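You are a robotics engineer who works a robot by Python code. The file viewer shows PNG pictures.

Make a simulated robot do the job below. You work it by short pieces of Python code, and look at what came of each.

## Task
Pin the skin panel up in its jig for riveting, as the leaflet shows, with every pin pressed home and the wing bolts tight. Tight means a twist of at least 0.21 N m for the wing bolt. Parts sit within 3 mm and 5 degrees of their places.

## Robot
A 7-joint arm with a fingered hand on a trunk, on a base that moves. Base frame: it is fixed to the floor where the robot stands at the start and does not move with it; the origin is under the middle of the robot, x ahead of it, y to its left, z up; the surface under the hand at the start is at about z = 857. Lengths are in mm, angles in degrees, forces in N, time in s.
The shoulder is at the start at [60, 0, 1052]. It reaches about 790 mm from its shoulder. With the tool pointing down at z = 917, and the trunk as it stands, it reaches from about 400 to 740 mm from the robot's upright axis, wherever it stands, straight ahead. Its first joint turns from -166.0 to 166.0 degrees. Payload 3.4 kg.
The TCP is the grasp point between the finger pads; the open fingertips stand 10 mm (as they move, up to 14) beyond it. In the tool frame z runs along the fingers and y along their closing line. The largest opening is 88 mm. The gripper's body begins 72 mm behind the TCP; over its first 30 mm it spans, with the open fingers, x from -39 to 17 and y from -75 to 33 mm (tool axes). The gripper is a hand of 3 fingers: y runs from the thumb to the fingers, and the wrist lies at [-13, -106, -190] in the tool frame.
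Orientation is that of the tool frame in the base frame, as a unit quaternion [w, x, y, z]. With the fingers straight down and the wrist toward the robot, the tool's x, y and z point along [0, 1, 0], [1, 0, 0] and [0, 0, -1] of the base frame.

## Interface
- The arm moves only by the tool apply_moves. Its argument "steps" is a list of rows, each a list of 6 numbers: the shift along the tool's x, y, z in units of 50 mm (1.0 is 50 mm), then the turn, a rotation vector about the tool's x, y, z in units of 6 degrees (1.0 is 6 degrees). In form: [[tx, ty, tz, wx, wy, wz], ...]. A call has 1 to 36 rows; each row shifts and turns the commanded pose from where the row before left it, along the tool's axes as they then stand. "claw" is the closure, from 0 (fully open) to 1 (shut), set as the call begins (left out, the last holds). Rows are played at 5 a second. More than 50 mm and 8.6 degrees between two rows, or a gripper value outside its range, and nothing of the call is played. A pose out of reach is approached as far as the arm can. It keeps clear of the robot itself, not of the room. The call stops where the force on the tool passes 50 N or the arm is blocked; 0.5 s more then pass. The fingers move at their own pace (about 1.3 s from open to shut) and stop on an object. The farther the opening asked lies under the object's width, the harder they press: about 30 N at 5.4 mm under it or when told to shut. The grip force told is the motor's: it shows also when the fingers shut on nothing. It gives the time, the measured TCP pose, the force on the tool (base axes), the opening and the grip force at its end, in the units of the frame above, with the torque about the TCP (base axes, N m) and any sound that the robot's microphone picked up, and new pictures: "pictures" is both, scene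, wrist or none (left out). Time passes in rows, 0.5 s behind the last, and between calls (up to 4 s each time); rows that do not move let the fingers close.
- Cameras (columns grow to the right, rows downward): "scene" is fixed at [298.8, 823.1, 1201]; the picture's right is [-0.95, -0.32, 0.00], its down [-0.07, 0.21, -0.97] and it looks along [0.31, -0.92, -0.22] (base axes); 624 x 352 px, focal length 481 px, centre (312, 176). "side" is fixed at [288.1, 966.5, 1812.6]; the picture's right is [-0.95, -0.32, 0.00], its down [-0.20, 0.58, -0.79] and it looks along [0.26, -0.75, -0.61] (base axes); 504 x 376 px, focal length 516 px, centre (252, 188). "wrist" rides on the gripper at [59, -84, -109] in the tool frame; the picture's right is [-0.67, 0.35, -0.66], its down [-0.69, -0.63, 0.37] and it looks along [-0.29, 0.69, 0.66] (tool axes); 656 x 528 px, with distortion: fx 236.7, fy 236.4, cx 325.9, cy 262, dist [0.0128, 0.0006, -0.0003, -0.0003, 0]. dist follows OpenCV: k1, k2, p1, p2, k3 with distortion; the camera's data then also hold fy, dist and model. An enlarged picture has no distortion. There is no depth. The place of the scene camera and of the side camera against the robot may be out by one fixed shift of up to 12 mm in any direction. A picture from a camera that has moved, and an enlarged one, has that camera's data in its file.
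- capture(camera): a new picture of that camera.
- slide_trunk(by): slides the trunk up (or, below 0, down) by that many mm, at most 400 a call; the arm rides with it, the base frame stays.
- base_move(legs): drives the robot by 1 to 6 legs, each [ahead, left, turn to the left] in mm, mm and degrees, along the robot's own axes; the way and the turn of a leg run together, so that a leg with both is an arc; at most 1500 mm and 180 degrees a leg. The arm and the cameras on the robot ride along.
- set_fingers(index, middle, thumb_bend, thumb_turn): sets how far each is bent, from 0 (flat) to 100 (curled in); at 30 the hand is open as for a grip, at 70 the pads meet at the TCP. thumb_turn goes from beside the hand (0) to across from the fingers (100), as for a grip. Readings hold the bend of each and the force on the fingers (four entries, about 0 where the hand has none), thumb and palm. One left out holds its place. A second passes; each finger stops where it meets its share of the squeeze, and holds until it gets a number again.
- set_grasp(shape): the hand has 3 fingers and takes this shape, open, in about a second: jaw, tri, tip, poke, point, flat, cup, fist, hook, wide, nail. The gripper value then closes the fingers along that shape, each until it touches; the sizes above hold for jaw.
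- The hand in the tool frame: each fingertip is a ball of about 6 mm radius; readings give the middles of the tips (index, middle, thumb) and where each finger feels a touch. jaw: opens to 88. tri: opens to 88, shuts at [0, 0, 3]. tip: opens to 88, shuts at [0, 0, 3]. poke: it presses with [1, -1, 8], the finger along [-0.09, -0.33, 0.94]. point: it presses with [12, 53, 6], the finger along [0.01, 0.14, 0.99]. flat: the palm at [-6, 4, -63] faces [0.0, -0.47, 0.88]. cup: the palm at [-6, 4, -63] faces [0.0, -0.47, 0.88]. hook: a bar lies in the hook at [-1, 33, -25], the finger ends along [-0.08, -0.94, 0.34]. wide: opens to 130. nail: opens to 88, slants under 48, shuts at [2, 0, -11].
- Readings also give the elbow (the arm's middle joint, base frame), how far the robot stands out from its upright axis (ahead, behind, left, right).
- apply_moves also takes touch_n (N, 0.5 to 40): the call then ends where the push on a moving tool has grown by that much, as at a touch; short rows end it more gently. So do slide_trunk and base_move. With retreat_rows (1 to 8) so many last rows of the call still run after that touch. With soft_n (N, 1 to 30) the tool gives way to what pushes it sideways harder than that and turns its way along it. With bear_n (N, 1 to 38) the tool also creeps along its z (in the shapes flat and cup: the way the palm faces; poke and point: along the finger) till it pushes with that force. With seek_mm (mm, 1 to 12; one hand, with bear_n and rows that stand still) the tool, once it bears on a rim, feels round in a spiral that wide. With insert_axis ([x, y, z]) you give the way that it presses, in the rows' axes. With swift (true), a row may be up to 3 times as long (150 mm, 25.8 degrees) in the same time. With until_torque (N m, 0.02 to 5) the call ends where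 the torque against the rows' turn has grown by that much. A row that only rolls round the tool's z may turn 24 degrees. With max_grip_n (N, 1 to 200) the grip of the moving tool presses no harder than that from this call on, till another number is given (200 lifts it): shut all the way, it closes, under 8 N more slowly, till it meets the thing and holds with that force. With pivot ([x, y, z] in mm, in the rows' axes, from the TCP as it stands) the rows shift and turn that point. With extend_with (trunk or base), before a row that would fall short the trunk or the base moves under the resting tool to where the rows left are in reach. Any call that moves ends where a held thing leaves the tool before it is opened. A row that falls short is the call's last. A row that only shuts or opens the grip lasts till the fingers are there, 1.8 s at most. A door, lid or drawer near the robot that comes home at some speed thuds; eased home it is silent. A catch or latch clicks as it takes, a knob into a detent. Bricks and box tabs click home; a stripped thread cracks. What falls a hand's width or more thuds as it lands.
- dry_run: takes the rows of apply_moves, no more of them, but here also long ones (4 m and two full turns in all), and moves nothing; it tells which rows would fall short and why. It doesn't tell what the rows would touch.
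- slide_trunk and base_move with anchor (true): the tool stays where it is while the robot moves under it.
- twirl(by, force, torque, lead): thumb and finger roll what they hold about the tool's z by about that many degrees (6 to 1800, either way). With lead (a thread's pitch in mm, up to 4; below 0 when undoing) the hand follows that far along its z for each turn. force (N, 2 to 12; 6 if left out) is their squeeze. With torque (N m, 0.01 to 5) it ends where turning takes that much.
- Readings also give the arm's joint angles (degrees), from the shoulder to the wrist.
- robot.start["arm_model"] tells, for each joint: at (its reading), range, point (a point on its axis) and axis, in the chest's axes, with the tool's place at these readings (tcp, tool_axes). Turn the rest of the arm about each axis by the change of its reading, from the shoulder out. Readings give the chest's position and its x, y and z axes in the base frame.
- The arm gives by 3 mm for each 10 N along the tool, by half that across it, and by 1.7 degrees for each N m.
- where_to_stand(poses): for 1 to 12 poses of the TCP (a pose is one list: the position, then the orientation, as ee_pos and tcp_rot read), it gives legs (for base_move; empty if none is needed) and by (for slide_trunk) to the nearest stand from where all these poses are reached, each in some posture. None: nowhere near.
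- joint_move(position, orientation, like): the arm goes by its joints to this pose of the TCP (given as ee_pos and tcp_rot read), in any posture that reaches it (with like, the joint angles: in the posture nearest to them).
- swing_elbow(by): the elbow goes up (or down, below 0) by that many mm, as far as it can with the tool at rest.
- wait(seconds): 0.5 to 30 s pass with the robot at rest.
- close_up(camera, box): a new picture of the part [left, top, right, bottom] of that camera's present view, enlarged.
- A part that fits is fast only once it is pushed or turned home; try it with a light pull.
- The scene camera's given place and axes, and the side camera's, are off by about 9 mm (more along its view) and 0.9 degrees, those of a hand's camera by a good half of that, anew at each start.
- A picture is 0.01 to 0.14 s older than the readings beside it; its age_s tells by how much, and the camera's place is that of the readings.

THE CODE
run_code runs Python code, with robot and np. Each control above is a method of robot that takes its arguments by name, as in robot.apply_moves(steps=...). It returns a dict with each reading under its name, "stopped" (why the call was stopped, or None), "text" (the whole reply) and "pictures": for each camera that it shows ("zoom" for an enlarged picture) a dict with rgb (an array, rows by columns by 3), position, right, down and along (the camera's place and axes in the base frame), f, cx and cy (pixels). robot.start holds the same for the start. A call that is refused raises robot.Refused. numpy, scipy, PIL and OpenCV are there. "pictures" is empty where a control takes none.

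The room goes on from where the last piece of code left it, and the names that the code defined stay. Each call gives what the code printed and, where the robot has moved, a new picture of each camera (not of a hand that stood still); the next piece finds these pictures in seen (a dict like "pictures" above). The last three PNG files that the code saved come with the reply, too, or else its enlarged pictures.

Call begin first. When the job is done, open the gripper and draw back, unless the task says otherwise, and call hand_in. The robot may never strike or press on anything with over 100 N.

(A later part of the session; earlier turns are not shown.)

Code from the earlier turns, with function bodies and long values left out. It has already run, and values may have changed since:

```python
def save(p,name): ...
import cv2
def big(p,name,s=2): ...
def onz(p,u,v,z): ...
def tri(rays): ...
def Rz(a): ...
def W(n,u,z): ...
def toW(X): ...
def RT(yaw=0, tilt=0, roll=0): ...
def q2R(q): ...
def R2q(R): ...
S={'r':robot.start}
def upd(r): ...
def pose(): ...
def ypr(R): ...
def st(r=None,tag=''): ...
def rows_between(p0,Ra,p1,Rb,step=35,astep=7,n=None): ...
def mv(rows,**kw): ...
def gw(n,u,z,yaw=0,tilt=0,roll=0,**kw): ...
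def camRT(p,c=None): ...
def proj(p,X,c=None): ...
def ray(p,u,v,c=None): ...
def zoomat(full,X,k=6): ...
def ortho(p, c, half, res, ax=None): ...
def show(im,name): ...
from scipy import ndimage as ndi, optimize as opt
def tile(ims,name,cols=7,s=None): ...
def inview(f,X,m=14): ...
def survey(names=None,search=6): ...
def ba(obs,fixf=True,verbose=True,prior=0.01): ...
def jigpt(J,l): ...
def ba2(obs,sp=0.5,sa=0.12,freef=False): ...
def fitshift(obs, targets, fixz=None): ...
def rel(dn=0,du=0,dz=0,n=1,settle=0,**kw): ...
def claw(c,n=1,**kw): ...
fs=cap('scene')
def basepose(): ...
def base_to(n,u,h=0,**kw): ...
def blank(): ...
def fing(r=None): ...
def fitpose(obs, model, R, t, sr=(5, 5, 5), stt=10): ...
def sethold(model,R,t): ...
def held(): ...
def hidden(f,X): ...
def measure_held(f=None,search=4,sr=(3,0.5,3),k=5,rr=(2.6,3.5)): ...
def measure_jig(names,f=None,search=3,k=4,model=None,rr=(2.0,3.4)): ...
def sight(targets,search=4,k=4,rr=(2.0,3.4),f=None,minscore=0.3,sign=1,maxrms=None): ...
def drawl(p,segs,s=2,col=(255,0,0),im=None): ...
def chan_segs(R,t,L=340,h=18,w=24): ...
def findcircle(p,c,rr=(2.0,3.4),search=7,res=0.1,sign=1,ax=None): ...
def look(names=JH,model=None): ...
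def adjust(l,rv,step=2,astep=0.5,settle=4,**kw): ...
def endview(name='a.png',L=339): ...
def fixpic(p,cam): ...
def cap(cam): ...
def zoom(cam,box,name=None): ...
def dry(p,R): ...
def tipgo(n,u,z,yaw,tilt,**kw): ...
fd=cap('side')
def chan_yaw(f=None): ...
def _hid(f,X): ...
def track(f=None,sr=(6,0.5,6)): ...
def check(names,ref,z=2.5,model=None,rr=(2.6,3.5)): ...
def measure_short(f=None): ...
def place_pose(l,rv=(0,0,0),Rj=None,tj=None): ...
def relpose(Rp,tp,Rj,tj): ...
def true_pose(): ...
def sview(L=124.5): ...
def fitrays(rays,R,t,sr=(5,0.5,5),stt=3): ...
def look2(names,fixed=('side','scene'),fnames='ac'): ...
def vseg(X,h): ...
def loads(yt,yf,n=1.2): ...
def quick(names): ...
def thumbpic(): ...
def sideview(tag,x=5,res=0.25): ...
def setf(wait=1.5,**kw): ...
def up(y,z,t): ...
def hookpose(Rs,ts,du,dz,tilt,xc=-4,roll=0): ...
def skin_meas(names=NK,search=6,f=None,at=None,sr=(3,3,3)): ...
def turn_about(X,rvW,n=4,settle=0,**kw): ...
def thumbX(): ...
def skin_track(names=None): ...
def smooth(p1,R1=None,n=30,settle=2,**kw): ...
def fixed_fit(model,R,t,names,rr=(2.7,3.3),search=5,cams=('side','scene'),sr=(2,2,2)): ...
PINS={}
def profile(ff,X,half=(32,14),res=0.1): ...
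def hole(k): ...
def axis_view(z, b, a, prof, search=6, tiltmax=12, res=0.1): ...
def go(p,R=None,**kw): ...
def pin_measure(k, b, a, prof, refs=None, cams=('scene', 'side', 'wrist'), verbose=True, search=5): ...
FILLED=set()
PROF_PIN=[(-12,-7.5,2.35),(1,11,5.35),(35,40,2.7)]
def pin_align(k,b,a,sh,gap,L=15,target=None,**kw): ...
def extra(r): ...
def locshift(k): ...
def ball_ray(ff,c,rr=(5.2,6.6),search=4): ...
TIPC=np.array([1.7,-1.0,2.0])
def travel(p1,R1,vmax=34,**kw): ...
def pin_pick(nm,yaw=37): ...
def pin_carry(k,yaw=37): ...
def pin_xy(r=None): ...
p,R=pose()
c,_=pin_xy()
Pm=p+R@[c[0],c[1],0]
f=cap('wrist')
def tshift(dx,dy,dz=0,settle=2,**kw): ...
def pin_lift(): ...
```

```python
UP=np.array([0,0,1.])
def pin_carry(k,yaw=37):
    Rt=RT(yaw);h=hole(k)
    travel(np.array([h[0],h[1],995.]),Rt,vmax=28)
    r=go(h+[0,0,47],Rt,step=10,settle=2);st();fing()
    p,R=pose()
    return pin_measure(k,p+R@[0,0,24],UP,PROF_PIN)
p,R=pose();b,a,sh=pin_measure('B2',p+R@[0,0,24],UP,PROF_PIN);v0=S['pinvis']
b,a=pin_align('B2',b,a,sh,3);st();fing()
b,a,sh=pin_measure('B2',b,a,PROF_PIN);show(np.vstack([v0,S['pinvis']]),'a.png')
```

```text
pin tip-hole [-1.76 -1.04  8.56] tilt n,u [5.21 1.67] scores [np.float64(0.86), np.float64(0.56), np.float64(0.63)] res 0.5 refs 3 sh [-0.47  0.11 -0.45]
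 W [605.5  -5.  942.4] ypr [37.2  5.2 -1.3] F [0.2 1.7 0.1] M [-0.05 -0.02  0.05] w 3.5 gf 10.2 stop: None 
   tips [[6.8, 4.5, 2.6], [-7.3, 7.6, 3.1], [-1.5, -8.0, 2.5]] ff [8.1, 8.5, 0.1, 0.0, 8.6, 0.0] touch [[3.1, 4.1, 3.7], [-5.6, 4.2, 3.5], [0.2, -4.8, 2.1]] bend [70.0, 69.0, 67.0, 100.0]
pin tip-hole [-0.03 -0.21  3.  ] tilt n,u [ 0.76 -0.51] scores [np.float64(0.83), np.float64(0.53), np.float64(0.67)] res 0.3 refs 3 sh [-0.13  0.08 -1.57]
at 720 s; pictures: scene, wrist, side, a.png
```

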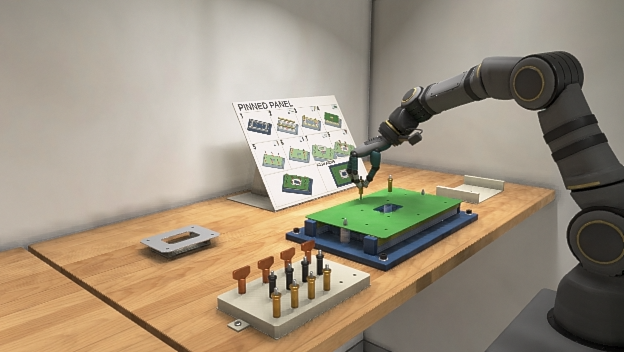

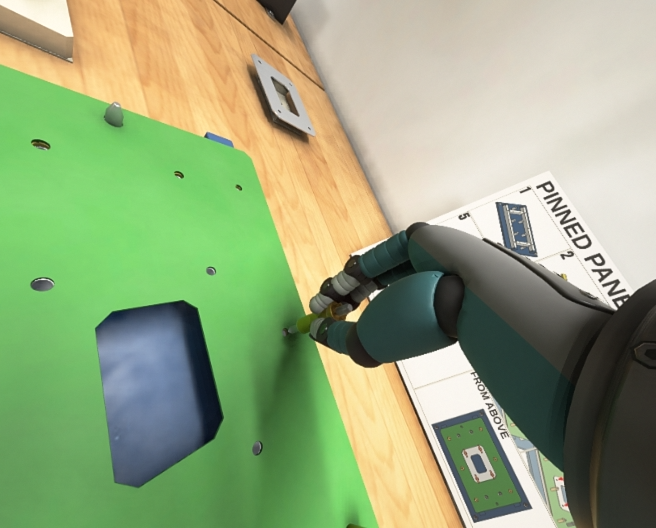

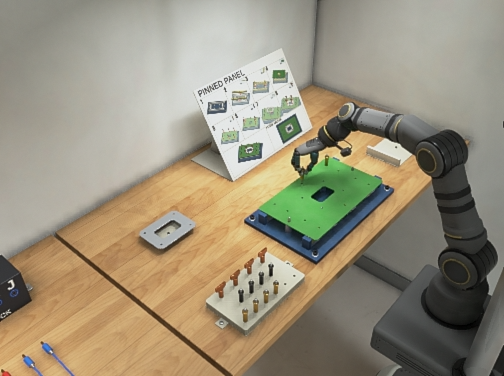

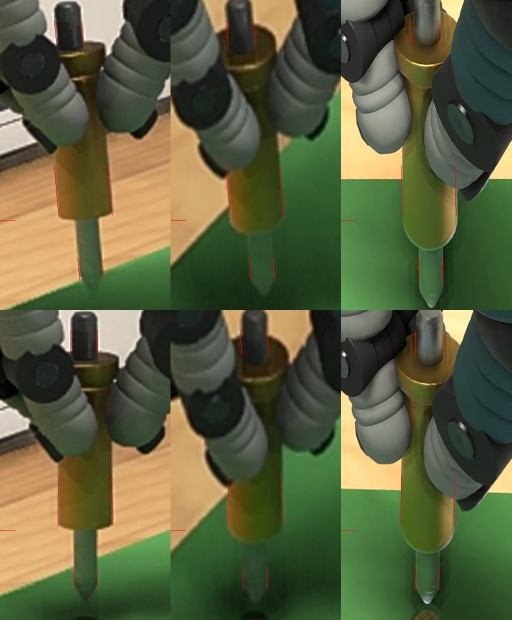

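```python
def pin_insert(k):
    z0=pose()[0][2]
    r=rel(dz=-12,n=8,touch_n=3);st();print(extra(r))
    z1=pose()[0][2]
    if r['stopped'] and z0-z1<4.5: raise RuntimeError('early touch')
    r=rel(dz=-(20-(z0-z1)),n=8,touch_n=9);st();fing();print(extra(r),'sunk',z0-pose()[0][2])
def pin_view(k,cams=('scene','side'),name='a.png'):
    ims=[]
    for cam in cams:
        ff={'scene':fs,'side':fd}.get(cam) or cap('wrist')
        b=hole(k);z=zoomat(ff,b+[0,0,20],6 if cam!='wrist' else 4)
        o,_,_=camRT(z);v=b-o;v/=np.linalg.norm(v);left=np.cross(UP,v);left/=np.linalg.norm(left)
        im,X=ortho(z,b+[0,0,24],(32,16),0.15,(UP,left))
        for h in (0,33,41.5): cv2.line(im,(0,int((56-h)/0.15)),(50,int((56-h)/0.15)),(255,0,0),1)
        ims.append(im)
    im=np.hstack(ims)
    if name: show(im,name)
    return im
pin_insert('B2');pin_view('B2');
```

```text
STOPPED stopped in row 8: the force on the tool changed by as much as was asked; the commanded pose now lies on the row's line, as far along as the tool got
 W [604.8  -6.4 933.8] ypr [37.3  5.1 -1.4] F [ 0.2 -0.5 -0.6] M [0.01 0.02 0.02] w 3.7 gf 9.4 stop: stopped in row 8: the force on the tool changed by as much as was asked; the commanded pose now lies on the row's line, as far along as the tool got 
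{'stopped in row 8': "the force on the tool changed by as much as was asked; the commanded pose now lies on the row's line, as far along as the tool got"}
STOPPED stopped in row 8: the force on the tool changed by as much as was asked; the commanded pose now lies on the row's line, as far along as the tool got
 W [605.   -5.3 928.2] ypr [37.1  5.2 -1.5] F [-0.3 -1.   1.8] M [-0.02  0.01  0.01] w 1.7 gf 10.0 stop: stopped in row 8: the force on the tool changed by as much as was asked; the commanded pose now lies on the row's line, as far along as the tool got 
   tips [[8.3, 5.5, 4.5], [-7.1, 6.9, 3.2], [-0.3, -7.2, 1.5]] ff [7.4, 8.5, 0.0, 0.0, 8.6, 0.0] touch [[4.8, 4.1, 2.9], [-4.5, 5.0, 4.8], [1.0, -4.0, 2.5]] bend [69.0, 69.0, 68.0, 100.0]
{'stopped in row 8': "the force on the tool changed by as much as was asked; the commanded pose now lies on the row's line, as far along as the tool got"} sunk 14.199999999999932
at 725 s; pictures: scene, wrist, side, a.png
```

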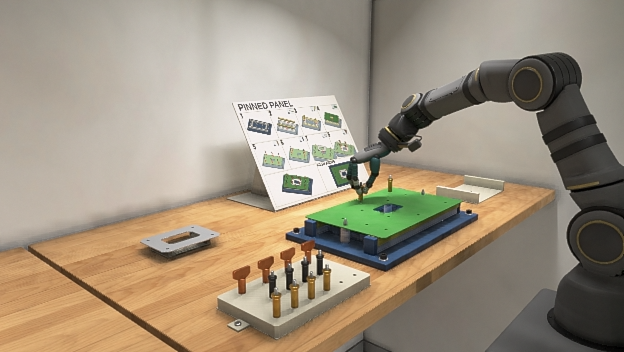

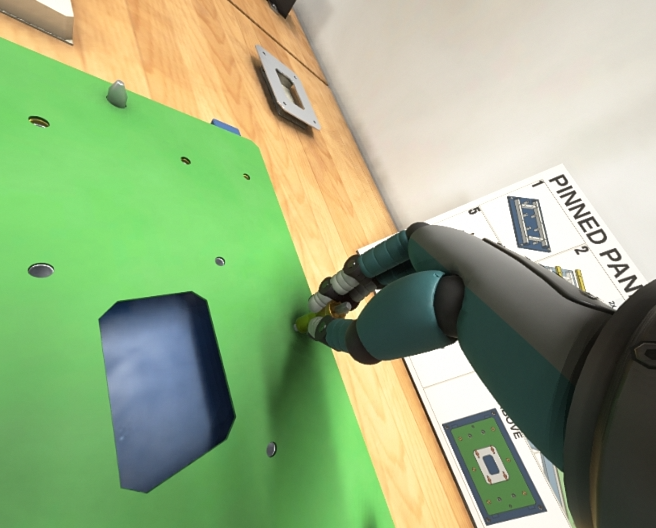

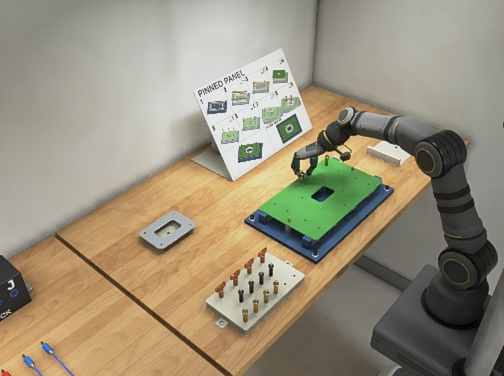

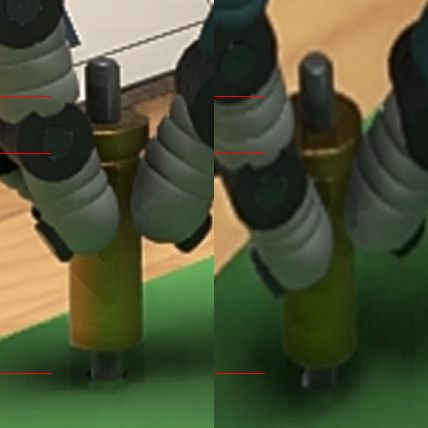

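```python
def pin_release(k):
    claw(0.68,4);st()
    r=rel(dz=60,n=6,touch_n=4)
    if r['stopped']: raise RuntimeError('stopped on rise')
    upd(robot.set_grasp(shape='poke'));mv([[0]*6]*2,max_grip_n=200);st();fing()
def poke_hover(k,yaw=37,tilt=16):
    Rp=RT(yaw,tilt);T=np.array(TIPC)
    go(hole(k)+[0,0,75]-Rp@T,Rp,step=10,astep=3,settle=0)
    go(hole(k)+[0,0,56]-Rp@T,Rp,step=5,settle=2)
    sh=locshift(k);p,R=pose();c=p+R@T-sh
    print('sh',toW(sh),'ball-hole',toW(c-hole(k)))
    return c,sh
def ball_meas(c,sh,cams=('scene','side','wrist')):
    A=np.zeros((3,3));B=np.zeros(3);ims=[];L=[]
    for cam in cams:
        ff={'scene':fs,'side':fd}.get(cam) or cap('wrist');off=sh if cam=='wrist' else np.zeros(3)
        o,d,r_,vis=ball_ray(ff,c+off);o=o-off;M=np.eye(3)-np.outer(d,d);w=0.5 if cam=='side' else 1;A+=w*M;B+=w*M@o;ims.append(vis);L.append((M,o))
    X=np.linalg.solve(A,B);S['ballvis']=np.hstack(ims)
    return X,[round(float(np.linalg.norm(M@(X-o))),2) for M,o in L]
pin_release('B2')
c,sh=poke_hover('B2');X,rs=ball_meas(c,sh);print(toW(X-hole('B2')),rs)
v=pin_view('B2',name=None);tile([v,S['ballvis']],'a.png',cols=1)
```

```text
W [606.2  -3.8 927.8] ypr [37.2  5.1 -1.3] F [-0.2 -0.1 -0.4] M [-0.01 -0.01 -0.04] w 27.5 gf 0.0 stop: None 
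 W [604.8  -4.1 989. ] ypr [37.   5.  -1.4] F [ 0.7 -1.  -0.1] M [-0.01  0.02  0.01] w 0.1 gf 0.1 stop: None 
   tips [[1.6, 0.6, 1.9], [-7.5, -2.9, -40.1], [4.8, -2.4, -34.0]] ff [0.0, 0.0, 0.1, 0.0, 0.0, 0.1] touch None bend [71.0, 93.0, 100.0, 100.0]
sh [-1.08 -0.23 -0.73] ball-hole [ 0.52 -0.71 56.92]
[ 1.17 -0.35 57.17] [0.08, 0.16, 0.03]
at 734 s; pictures: scene, wrist, side, a.png
```

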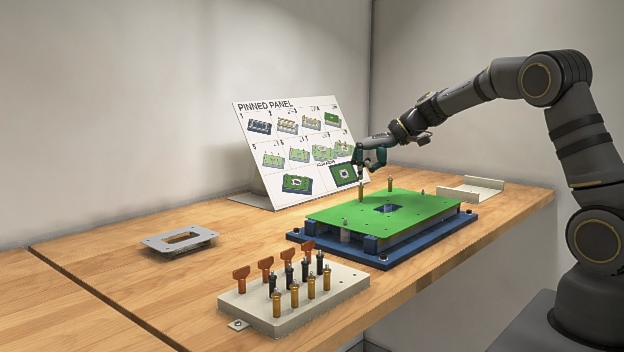

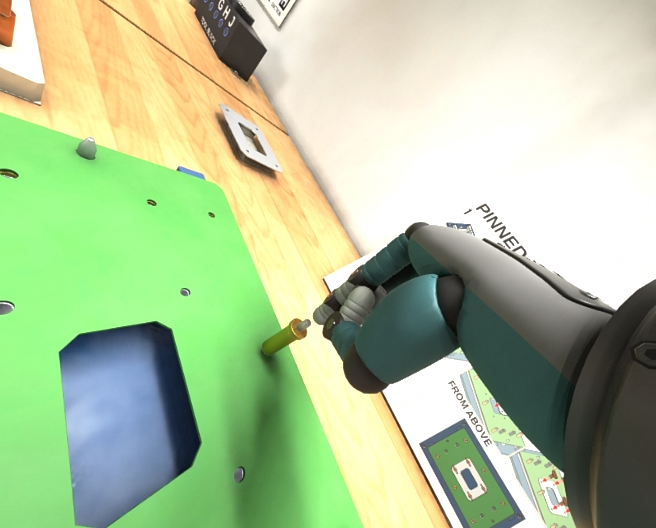

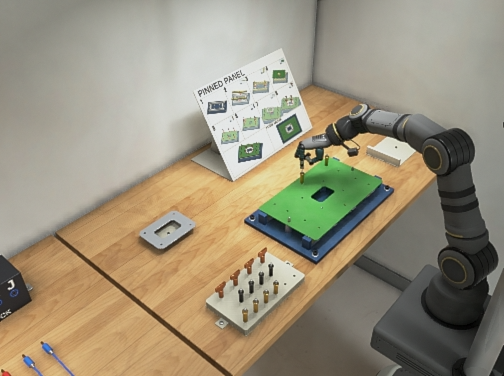

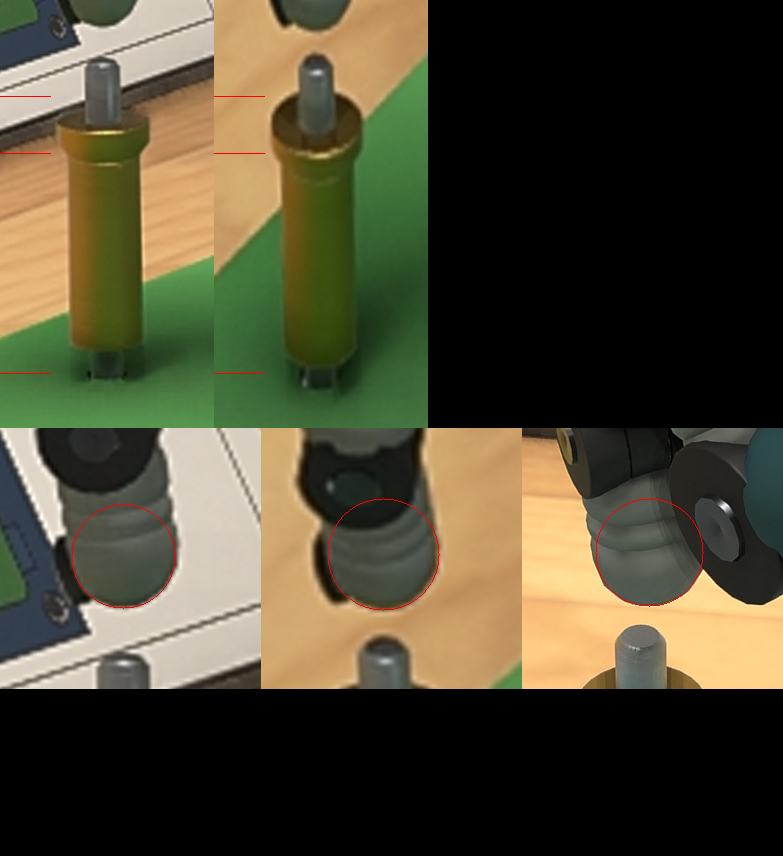

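```python
def poke_press(k,X,fmax=24,off=(0,0)):
    d=toW(hole(k)-X);rel(dn=d[0]+off[0],du=d[1]+off[1],dz=d[2]+53,n=2,settle=1)
    snap=False
    for i in range(14):
        r=rel(dz=-1.5,settle=0);F=toW(r['ft_force']);e=extra(r)
        print(i,toW(r['ee_pos']).round(1),F.round(1),e)
        if e.get('heard'): snap=True
        if snap and F[2]>13 or F[2]>fmax or np.hypot(F[0],F[1])>7: break
    return snap
def poke_up(k):
    r=rel(dz=55,n=4);upd(robot.set_grasp(shape='tri'));claw(0.7,3)
ok=poke_press('B2',X,off=(0.3,0));print(ok)
pin_view('B2');
```

```text
0 [606.2  -6.4 955. ] [-0.5  1.   0.5] {}
1 [606.1  -5.3 953.3] [ 0.5 -0.5  2.1] {}
2 [606.3  -5.4 952.8] [0.1 0.5 4.3] {}
3 [605.7  -4.1 953.4] [-1.2  0.   7. ] {}
4 [605.7  -4.1 953.2] [-0.6 -0.   8.1] {}
5 [605.6  -4.3 953.1] [ 0.2 -0.6  9.3] {}
6 [606.1  -4.8 951.3] [-0.6 -0.  12.3] {}
7 [605.5  -4.3 947.2] [-0.8  0.7  9. ] {'heard': 'snap'}
8 [606.1  -5.5 946.5] [-0.1 -0.2 11. ] {}
9 [605.7  -5.5 946.1] [ 0.4 -0.7 14.8] {}
True
at 742 s; pictures: scene, wrist, side, a.png
```

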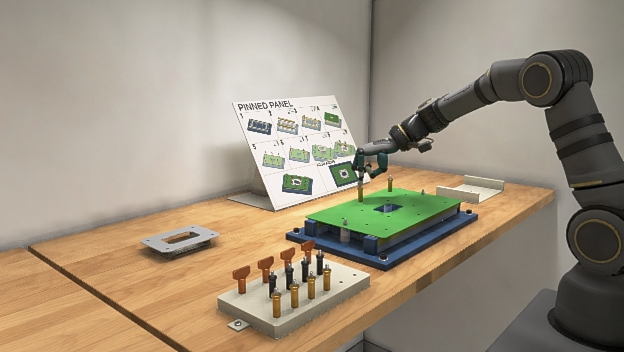

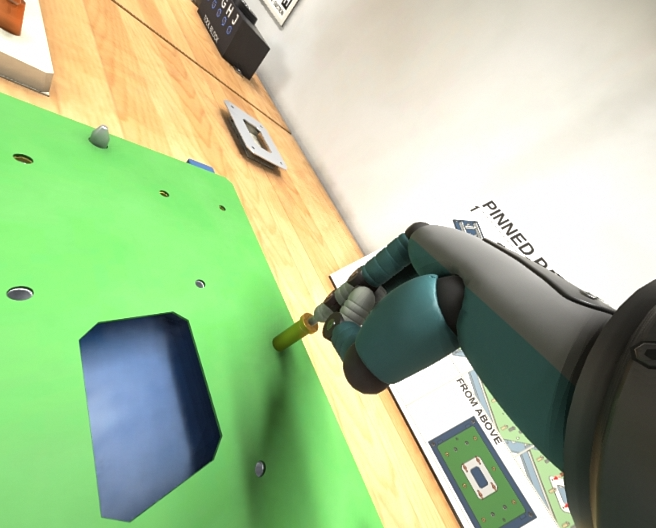

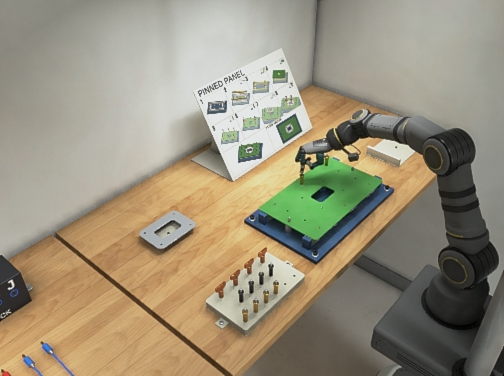

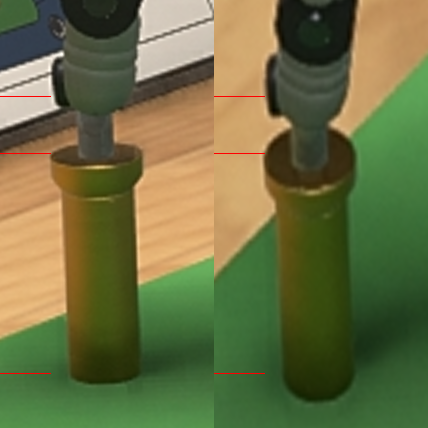

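```python
FILLED.add('B2');poke_up('B2');vB=pin_view('B2',name=None)
def rack_off(nm):
    f=cap('wrist');P=PINS[nm];z=zoomat(f,P-[0,0,15],5)
    d=axis_view(z,P-[0,0,33],UP,[(1,11,5.35),(35,40,2.7)],tiltmax=2)
    o=d['o'];v=P-o;left=np.cross(UP,v);left/=np.linalg.norm(left)
    return left*(d['c']+d['m']*20),d
def pin_pick(nm,yaw=37,dn=0.0):
    P=PINS[nm]+W(dn,-1.3,0);Rt=RT(yaw)
    p,R=pose()
    if p[2]<985: rel(dz=990-p[2],n=3)
    if abs(ypr(R)[1])>5: go(pose()[0],Rt,astep=4,settle=0)
    travel(np.array([P[0],P[1],990.]),Rt)
    go(np.array([P[0],P[1],935.]),Rt,step=15,settle=1,claw=0.7)
    r=go(np.array([P[0],P[1],896.]),Rt,step=6,settle=2,touch_n=4);st()
    if r['stopped']: raise RuntimeError('stopped on descent')
    pin_grip(nm,dn)
def pin_grip(nm,dn=0.0):
    off,d=rack_off(nm);p,R=pose();c=R.T@(PINS[nm]+W(dn,0,0)+off-p);print('cam: pin in tool',c[:2].round(2),'score',round(d['score'],2))
    if d['score']>0.5 and np.hypot(c[0],c[1])>0.7: tshift(c[0],c[1]-0.3)
    for it in range(3):
        r=claw(1,5,max_grip_n=10);fing()
        if r['touch'] is None or len([t for t in r['touch'] if t])<3: raise RuntimeError('no 3 touches')
        c,e=pin_xy();print('touch: pin in tool',c.round(2),round(e,2),'w',r['grip_width'])
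        tp=np.array(r['fingertips'])
        if abs(c[0])<1.5 and min(tp[0,1],tp[1,1])>2.5: return
        claw(0.7,4);tshift(0.7*c[0],0.5*(c[1]-0.8))
    raise RuntimeError('no good grip')
pin_pick('g2');pin_lift()
b,a,sh=pin_carry('B1');v0=S['pinvis']
b,a=pin_align('B1',b,a,sh,3);st();fing()
b,a,sh=pin_measure('B1',b,a,PROF_PIN);tile([np.vstack([v0,S['pinvis']]),vB],'a.png')
```

```text
W [416.9 350.1 895.8] ypr [37.1  0.3  0.4] F [-1.1  0.4  0.5] M [0.   0.04 0.02] w 24.0 gf 0.1 stop: None 
cam: pin in tool [-0.65 -1.65] score 0.74
   tips [[6.7, 5.2, 3.2], [-8.6, 6.8, 2.7], [0.1, -8.2, 2.0]] ff [4.2, 4.8, 0.0, 0.0, 8.8, 0.0] touch [[4.7, 3.4, 2.1], [-5.0, 5.2, 4.8], [-0.2, -3.6, 2.8]] bend [70.0, 69.0, 68.0, 100.0]
touch: pin in tool [-0.58  1.88] 0.18 w 2.8
 W [416.3 348.5 920.4] ypr [37.1  0.4  0.3] F [-0.8  0.6 -0.2] M [-0.02  0.    0.  ] w 2.4 gf 10.5 stop: None 
 W [415.9 349.2 989.3] ypr [37.1  0.3  0.4] F [-0.  -0.8 -0.1] M [ 0.   -0.03  0.  ] w 2.7 gf 9.2 stop: None 
   tips [[6.7, 5.2, 3.2], [-8.0, 7.1, 2.7], [0.1, -8.2, 2.0]] ff [4.3, 5.8, 0.0, 0.1, 8.8, 0.1] touch [[4.2, 3.5, 1.2], [-5.1, 5.7, 4.2], [0.3, -3.5, 2.0]] bend [70.0, 69.0, 68.0, 100.0]
 W [607.2 123.1 947.6] ypr [36.6 -0.2  0.4] F [0.4 0.3 0.3] M [0.01 0.01 0.02] w 2.6 gf 10.2 stop: None 
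   tips [[7.5, 4.7, 3.0], [-7.6, 7.9, 2.4], [-0.7, -8.4, 1.9]] ff [5.2, 7.1, 0.0, 0.0, 9.1, 0.0] touch [[4.0, 2.7, 2.7], [-4.8, 5.7, 4.3], [-0.7, -4.0, 2.5]] bend [70.0, 69.0, 68.0, 100.0]
pin tip-hole [0.88 1.57 7.44] tilt n,u [ 4.41 -1.04] scores [np.float64(0.91), np.float64(0.59), np.float64(0.62)] res 0.1 refs 4 sh [-0.94  0.9  -0.64]
 W [604.5 121.7 944.3] ypr [36.8  2.8 -3.1] F [ 0.6  0.  -0.3] M [-0.01 -0.01  0.  ] w 3.5 gf 10.0 stop: None 
   tips [[7.5, 4.7, 3.0], [-8.2, 7.2, 3.1], [0.1, -7.9, 1.6]] ff [5.7, 6.8, 0.0, 0.1, 8.9, 0.0] touch [[3.5, 3.1, 2.1], [-4.3, 5.4, 3.4], [-0.8, -3.8, 1.6]] bend [70.0, 69.0, 68.0, 100.0]
pin tip-hole [-0.78 -0.45  3.01] tilt n,u [-0.35  1.6 ] scores [np.float64(0.89), np.float64(0.69), np.float64(0.64)] res 0.2 refs 2 sh [ 0.65  0.36 -0.  ]
at 772 s; pictures: scene, wrist, side, a.png
```

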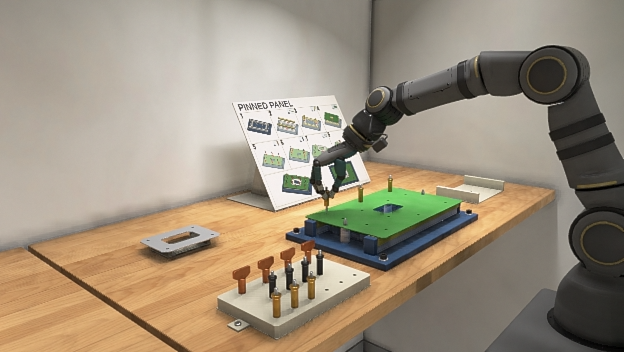

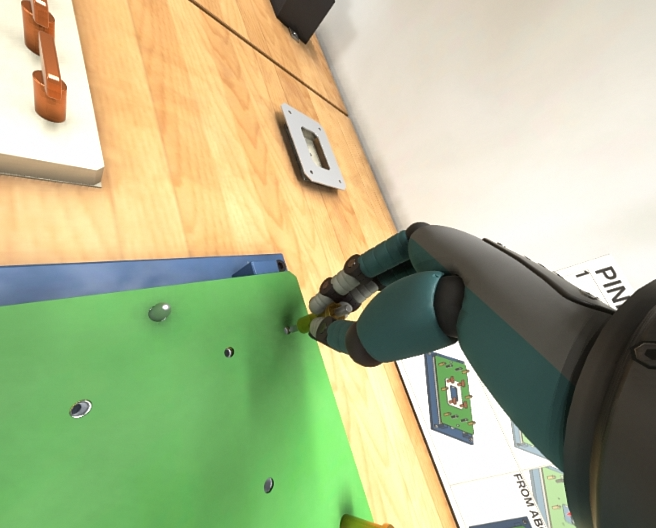

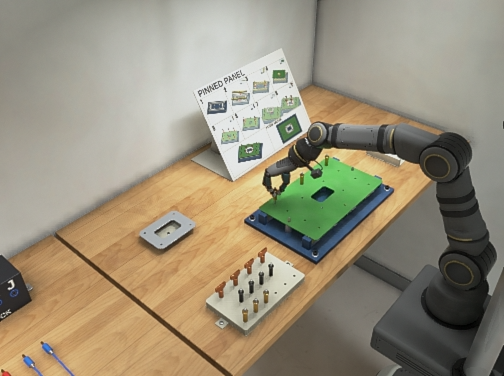

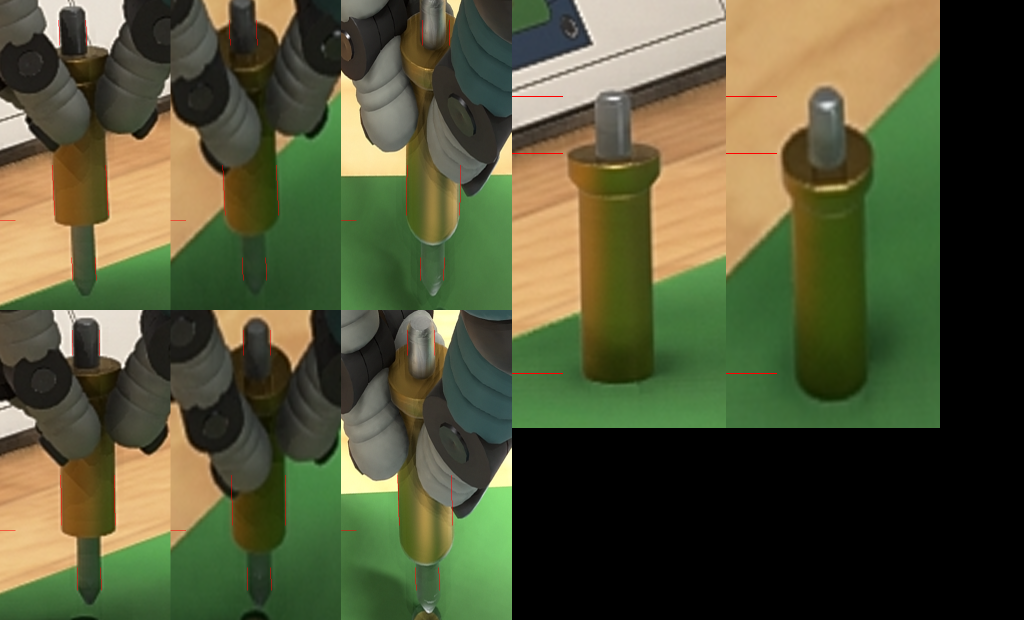

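```python
def pin_refine(k,b,a,sh,prof=None,tol=0.55,n=3):
    for it in range(n):
        d=b-15*a-hole(k);tl=np.degrees(np.hypot(a[0],a[1]))
        if np.hypot(d[0],d[1])<tol and tl<2.0 and d[2]<4: return b,a,sh
        if tl<1.5 and d[2]<4:
            dd=toW(d);rel(dn=-dd[0],du=-dd[1],settle=2);b=b-np.array([d[0],d[1],0])
        else: b,a=pin_align(k,b,a,sh,3)
        b,a,sh=pin_measure(k,b,a,prof or PROF_PIN)
    d=b-15*a-hole(k)
    if np.hypot(d[0],d[1])>1.1: raise RuntimeError('not aligned')
    return b,a,sh
b,a,sh=pin_refine('B1',b,a,sh)
pin_insert('B1');pin_view('B1');
```

```text
pin tip-hole [ 0.04 -0.61  3.  ] tilt n,u [-0.05  0.12] scores [np.float64(0.9), np.float64(0.66), np.float64(0.61)] res 0.3 refs 3 sh [-0.38  0.93  0.72]
pin tip-hole [-0.01 -0.14  3.  ] tilt n,u [ 0.2  -0.06] scores [np.float64(0.89), np.float64(0.71), np.float64(0.59)] res 0.2 refs 3 sh [ 0.12 -0.14 -0.74]
STOPPED stopped in row 8: the force on the tool changed by as much as was asked; the commanded pose now lies on the row's line, as far along as the tool got
 W [604.9 121.1 934.5] ypr [36.5  3.3 -1.6] F [ 0.4  0.3 -1.3] M [ 0.02 -0.03 -0.01] w 3.6 gf 10.1 stop: stopped in row 8: the force on the tool changed by as much as was asked; the commanded pose now lies on the row's line, as far along as the tool got 
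{'stopped in row 8': "the force on the tool changed by as much as was asked; the commanded pose now lies on the row's line, as far along as the tool got"}
STOPPED stopped in row 8: the force on the tool changed by as much as was asked; the commanded pose now lies on the row's line, as far along as the tool got
 W [604.5 120.5 930.2] ypr [36.6  3.5 -1.8] F [0.1 0.6 2.3] M [ 0.01  0.02 -0.01] w 4.3 gf 10.0 stop: stopped in row 8: the force on the tool changed by as much as was asked; the commanded pose now lies on the row's line, as far along as the tool got 
   tips [[7.5, 4.7, 3.0], [-8.8, 7.7, 3.5], [0.4, -7.0, 1.6]] ff [6.9, 7.2, 0.0, 0.1, 9.3, 0.0] touch [[4.5, 3.6, 2.9], [-4.4, 5.1, 4.1], [0.0, -3.2, 1.3]] bend [70.0, 69.0, 67.0, 100.0]
{'stopped in row 8': "the force on the tool changed by as much as was asked; the commanded pose now lies on the row's line, as far along as the tool got"} sunk 12.199999999999932
at 778 s; pictures: scene, wrist, side, a.png
```

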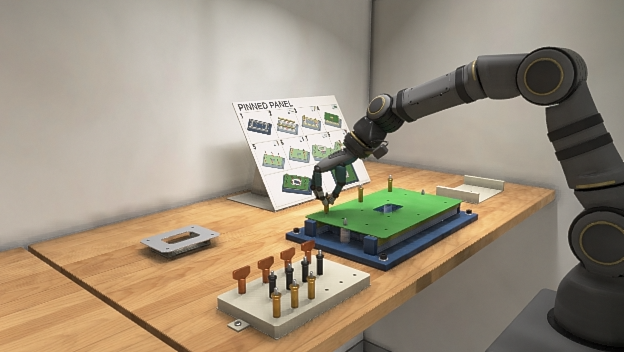

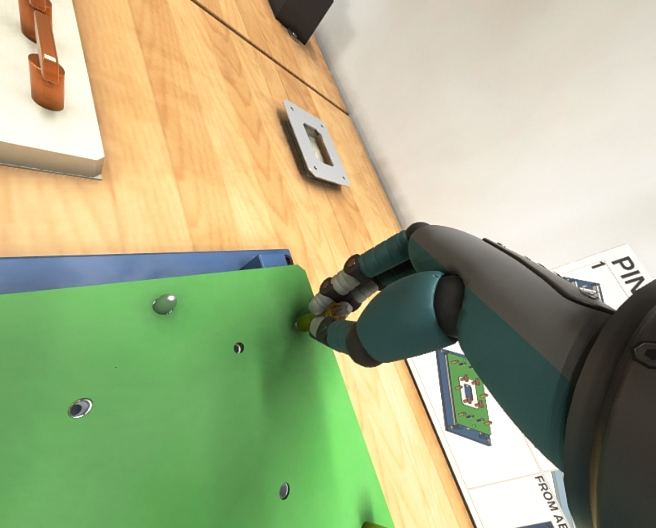

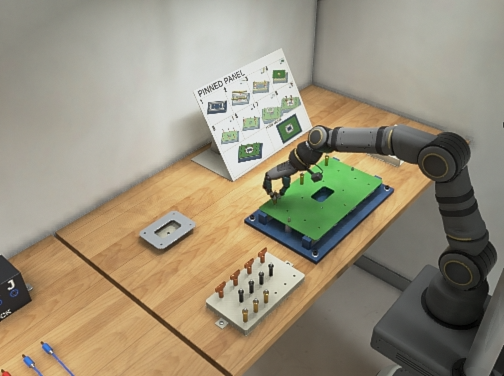

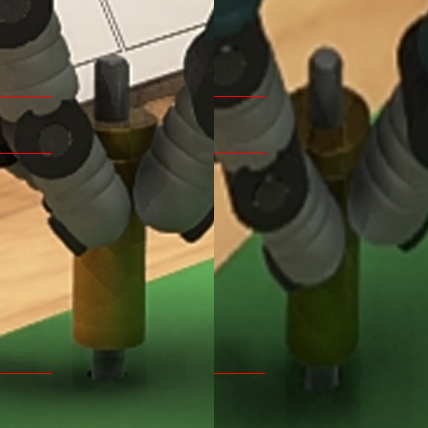

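```python
def pin_home(k,yaw=37,tilt=16):
    pin_release(k)
    c,sh=poke_hover(k,yaw,tilt);X,rs=ball_meas(c,sh);print('ball',toW(X-hole(k)),rs)
    if max(rs)>0.8 or np.linalg.norm(X-c)>2.5: print('ball measure doubtful, using model');X=c
    b,a,_=pin_measure(k,hole(k)+[0,0,4],UP,[(1,25,5.35),(35,40,2.7)],search=2.5)
    top=b+a*41.5/a[2];o=toW(top-hole(k));print('top',o)
    if np.hypot(o[0],o[1])>3.5: raise RuntimeError('pin leans')
    ok=poke_press(k,X,off=(0.6*o[0]-0.2,0.6*o[1]))
    if not ok: pin_view(k);raise RuntimeError('no snap')
    FILLED.add(k);poke_up(k);return pin_view(k)
pin_home('B1');
```

```text
W [605.6 119.8 929.5] ypr [36.6  3.5 -1.8] F [-0.4  0.5  0.6] M [ 0.01 -0.02  0.04] w 30.5 gf 0.0 stop: None 
 W [605.5 119.  988.8] ypr [36.6  3.5 -1.8] F [-0.7  0.1 -0.1] M [ 0.02  0.01 -0.01] w 0.0 gf 0.0 stop: None 
   tips [[2.0, -2.5, 2.1], [-7.2, -3.1, -40.3], [5.3, -3.4, -33.6]] ff [0.0, 0.0, 0.0, 0.1, 0.1, 0.0] touch None bend [71.0, 93.0, 100.0, 100.0]
sh [-0.83  0.11  0.  ] ball-hole [-0.39 -0.46 57.69]
ball [-1.89 -1.29 57.85] [0.12, 0.27, 0.07]
pin tip-hole [ -0.12   0.01 -11.  ] tilt n,u [ 0.43 -1.28] scores [np.float64(0.81), np.float64(0.77), np.float64(0.82)] res 0.2 refs 2 sh [-0.83  0.1   0.  ]
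top [ 0.31 -1.25 45.5 ]
0 [610.5 118.5 953.2] [0.1 0.9 1.7] {}
1 [609.8 118.8 952.9] [-1.1 -0.5  3.1] {}
2 [609.3 120.1 952.1] [-1.6 -0.4  3.9] {}
3 [609.4 120.5 951.7] [-0.5 -0.   7.1] {}
4 [608.7 119.7 953.3] [0.2 0.6 7.8] {}
5 [608.2 118.  950.6] [ 0.5  1.2 11.2] {}
6 [608.3 118.  950.5] [-0.3  0.1 12.1] {}
7 [609.7 119.5 947.6] [-0.7  0.4 10. ] {'heard': 'snap'}
8 [609.2 119.  947.7] [-0.2  0.6 11.8] {}
9 [609.4 119.2 947.5] [-0.2  0.8 13.5] {}
at 800 s; pictures: scene, wrist, side, a.png
```

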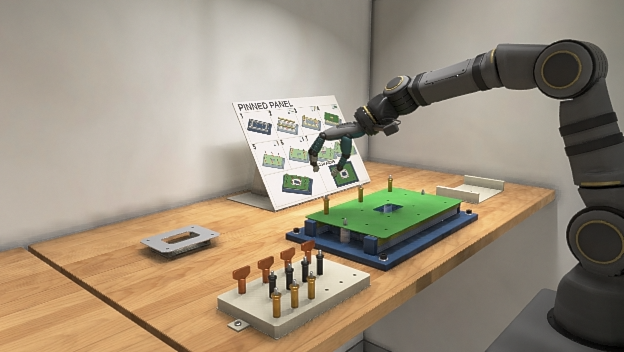

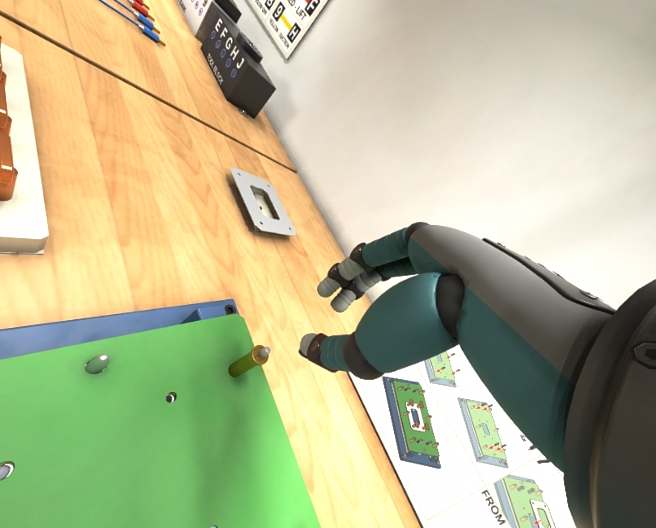

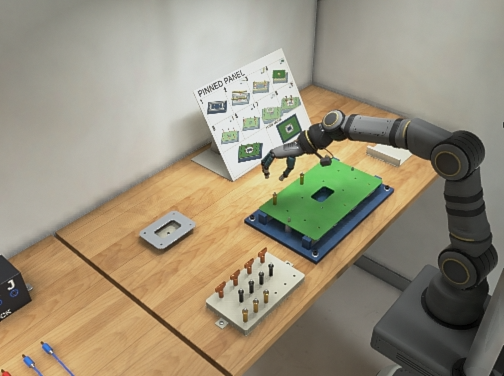

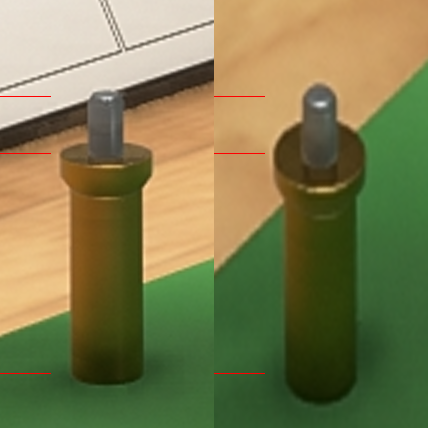

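```python
go(pose()[0],RT(37),astep=4,settle=0)
base_to(-12,40);st();print(S['r']['joint angles'])
pin_pick('g3');pin_lift()
b,a,sh=pin_carry('F3');v0=S['pinvis'];print(S['r']['joint angles'])
b,a,sh=pin_refine('F3',b,a,sh,n=4);tile([v0,S['pinvis']],'a.png')
```

```text
base [-12.4  42.7  -0.1] None
 W [558.8 119.8 995.5] ypr [37.4 -0.1 -0.1] F [-1.2  0.  -0.2] M [ 0.02 -0.   -0.01] w 23.7 gf 0.0 stop: None 
[-1.5, 19.8, -1.0, 76.7, 26.2, 55.4, -46.4]
 W [414.7 383.9 896. ] ypr [36.7 -0.3  0.2] F [ 0.1  0.  -0.2] M [-0.01 -0.02  0.01] w 23.7 gf 0.1 stop: None 
cam: pin in tool [-0.38  1.24] score 0.76
   tips [[8.0, 4.8, 3.5], [-8.1, 7.7, 3.1], [0.7, -8.6, 2.2]] ff [4.4, 5.0, 0.0, 0.1, 9.1, 0.0] touch [[5.2, 2.5, 2.7], [-4.2, 3.4, 5.3], [0.3, -3.4, 2.3]] bend [70.0, 70.0, 68.0, 100.0]
touch: pin in tool [0.37 1.71] 0.48 w 2.2
 W [416.  383.5 919.8] ypr [36.9 -0.1  0.1] F [-0.4  0.6  0.5] M [-0.02 -0.01 -0.01] w 2.3 gf 10.3 stop: None 
 W [416.1 384.7 989.6] ypr [36.9 -0.1  0.1] F [-0.3 -0.  -0.4] M [ 0.    0.02 -0.01] w 2.3 gf 10.4 stop: None 
   tips [[8.0, 4.8, 3.5], [-8.1, 7.7, 3.1], [0.7, -8.6, 2.2]] ff [5.1, 5.3, 0.1, 0.0, 9.1, 0.0] touch [[4.8, 3.0, 2.8], [-5.3, 4.6, 3.8], [0.1, -3.2, 2.2]] bend [70.0, 70.0, 68.0, 100.0]
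 W [ 456.8 -127.9  946.6] ypr [37.1  0.   0.3] F [-0.2 -0.2  0.3] M [ 0.    0.   -0.03] w 3.3 gf 10.5 stop: None 
   tips [[7.5, 4.2, 3.4], [-8.1, 7.7, 3.1], [0.7, -8.6, 2.2]] ff [7.9, 7.9, 0.0, 0.1, 8.7, 0.0] touch [[4.2, 3.6, 3.6], [-5.9, 4.7, 3.3], [0.6, -4.0, 1.7]] bend [70.0, 70.0, 68.0, 100.0]
pin tip-hole [-1.57  1.21  6.45] tilt n,u [ 4.97 -0.72] scores [np.float64(0.75), np.float64(0.48), np.float64(0.57)] res 0.7 refs 3 sh [ 0.1   0.02 -1.05]
[7.4, 18.4, -35.1, 91.2, 49.7, 72.1, -92.9]
pin tip-hole [ 0.61 -0.23  3.  ] tilt n,u [-0.33  0.69] scores [np.float64(0.76), np.float64(0.68), np.float64(0.61)] res 0.8 refs 3 sh [-0.78  0.06 -0.92]
pin tip-hole [ 0.96 -0.89  3.01] tilt n,u [-1.11  2.  ] scores [np.float64(0.74), np.float64(0.61), np.float64(0.61)] res 1.0 refs 3 sh [-0.8   0.04 -0.97]
pin tip-hole [-1.68 -0.05  3.  ] tilt n,u [ 1.36 -0.05] scores [np.float64(0.75), np.float64(0.6), np.float64(0.64)] res 0.3 refs 2 sh [-1.95 -0.33 -0.  ]
pin tip-hole [0.81 0.14 3.01] tilt n,u [ 2.09 -1.26] scores [np.float64(0.73), np.float64(0.6), np.float64(0.59)] res 0.2 refs 3 sh [-1.33 -1.01 -1.48]
at 830 s; pictures: scene, wrist, side, a.png
```

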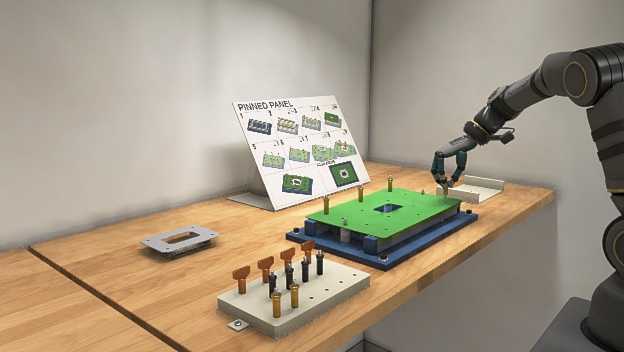

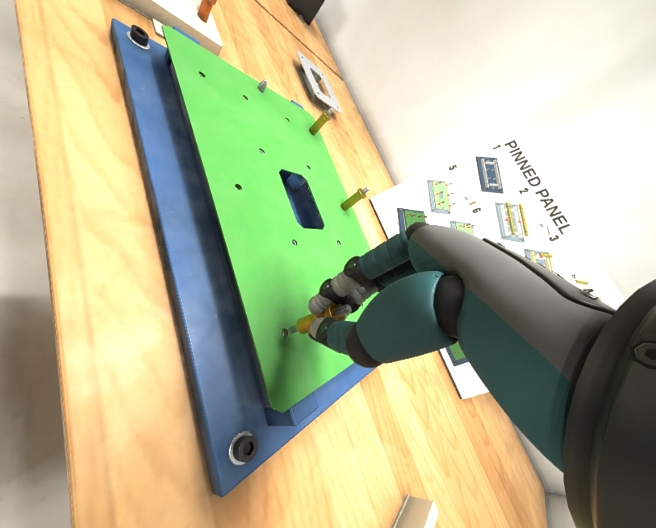

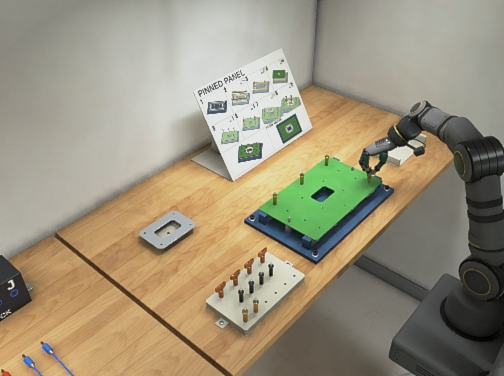

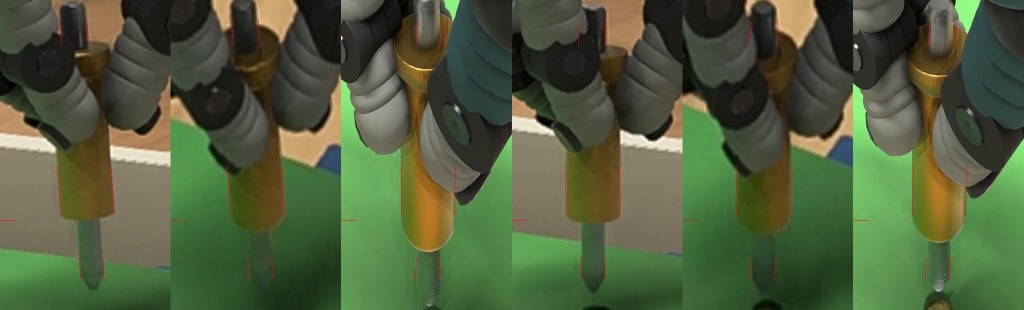

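```python
rel(dn=-0.5,settle=1);pin_insert('F3');pin_view('F3');
```

```text
STOPPED stopped in row 8: the force on the tool changed by as much as was asked; the commanded pose now lies on the row's line, as far along as the tool got
 W [ 455.3 -129.   935.6] ypr [37.   3.9 -1.2] F [ 0.2 -0.9  1.3] M [ 0.04  0.01 -0.04] w 2.3 gf 10.5 stop: stopped in row 8: the force on the tool changed by as much as was asked; the commanded pose now lies on the row's line, as far along as the tool got 
{'stopped in row 8': "the force on the tool changed by as much as was asked; the commanded pose now lies on the row's line, as far along as the tool got"}
STOPPED stopped in row 8: the force on the tool changed by as much as was asked; the commanded pose now lies on the row's line, as far along as the tool got
 W [ 456.1 -129.2  928.9] ypr [37.   3.9 -1.1] F [-0.   0.1  1.2] M [ 0.01  0.01 -0.02] w 2.2 gf 9.9 stop: stopped in row 8: the force on the tool changed by as much as was asked; the commanded pose now lies on the row's line, as far along as the tool got 
   tips [[7.0, 5.0, 4.2], [-8.1, 5.6, 3.1], [1.6, -8.2, 1.6]] ff [10.5, 10.4, 0.1, 0.0, 8.8, 0.1] touch [[3.7, 3.1, 2.7], [-5.4, 3.7, 6.3], [0.9, -3.7, 2.2]] bend [70.0, 70.0, 67.0, 100.0]
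{'stopped in row 8': "the force on the tool changed by as much as was asked; the commanded pose now lies on the row's line, as far along as the tool got"} sunk 13.5
at 835 s; pictures: scene, wrist, side, a.png
```

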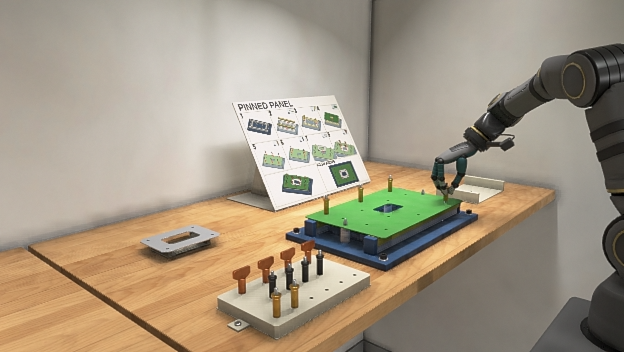

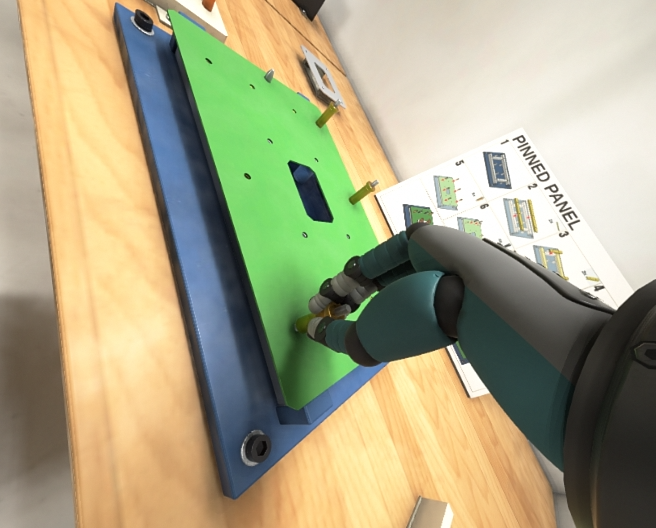

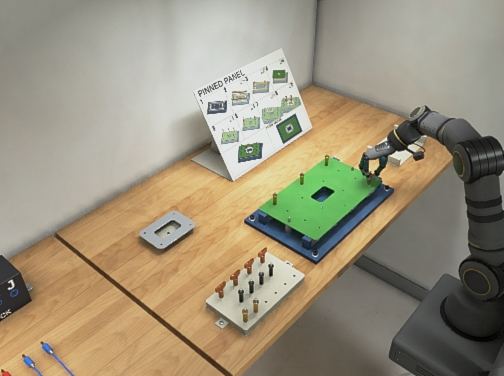

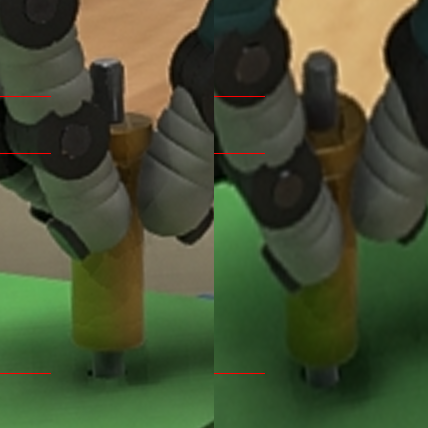

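```python
def pin_release(k):
    r=claw(0.68,5);st();fing()
    if max(r['finger forces'])>0.6: raise RuntimeError('still touching')
    r=rel(dz=60,n=6,touch_n=4)
    if r['stopped']: raise RuntimeError('stopped on rise')
    upd(robot.set_grasp(shape='poke'));mv([[0]*6]*2,max_grip_n=200)
pin_home('F3');print(S['r']['joint angles'])
```

```text
W [ 456.1 -128.7  928.6] ypr [37.   3.9 -1.1] F [-0.7 -0.8 -0.5] M [ 0.01 -0.02  0.03] w 30.0 gf 0.0 stop: None 
   tips [[7.0, 19.2, 3.1], [-7.7, 20.1, 3.5], [-0.5, -21.2, 1.8]] ff [0.0, 0.0, 0.0, 0.0, 0.0, 0.1] touch None bend [57.0, 57.0, 56.0, 100.0]
sh [-1.61 -0.07 -0.  ] ball-hole [ 1.97  0.97 54.  ]
ball [-0.15  0.72 56.05] [0.05, 0.32, 0.21]
ball measure doubtful, using model
pin tip-hole [ -0.66   1.04 -11.  ] tilt n,u [ 0.97 -0.1 ] scores [np.float64(0.87), np.float64(0.77), np.float64(0.86)] res 0.2 refs 2 sh [-1.61 -0.07 -0.  ]
top [ 0.3   0.94 45.5 ]
0 [ 454.9 -131.   955.8] [-0.8 -1.1  0.4] {}
1 [ 456.4 -131.5  955.1] [ 0.6 -0.3 -0.2] {}
2 [ 456.1 -132.6  953.2] [-1.3  0.   2.1] {}
3 [ 456.2 -132.1  952.8] [ 0.9 -0.5  4. ] {}
4 [ 455.8 -131.5  952.6] [0.1 0.7 6.8] {}
5 [ 455.2 -131.4  952.5] [-0.1  0.1  9.3] {}
6 [ 453.  -131.4  952.1] [-0.3  0.1 11.5] {}
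7 [ 454.5 -131.4  951.9] [-0.1  0.4 11.2] {}
8 [ 454.  -132.3  951.7] [-0.2  0.8 13.2] {}
9 [ 454.5 -131.4  948.2] [-0.7  0.3 13.3] {'heard': 'snap'}
[16.2, 15.3, -32.3, 91.9, 63.0, 79.1, -100.0]
at 857 s; pictures: scene, wrist, side, a.png
```

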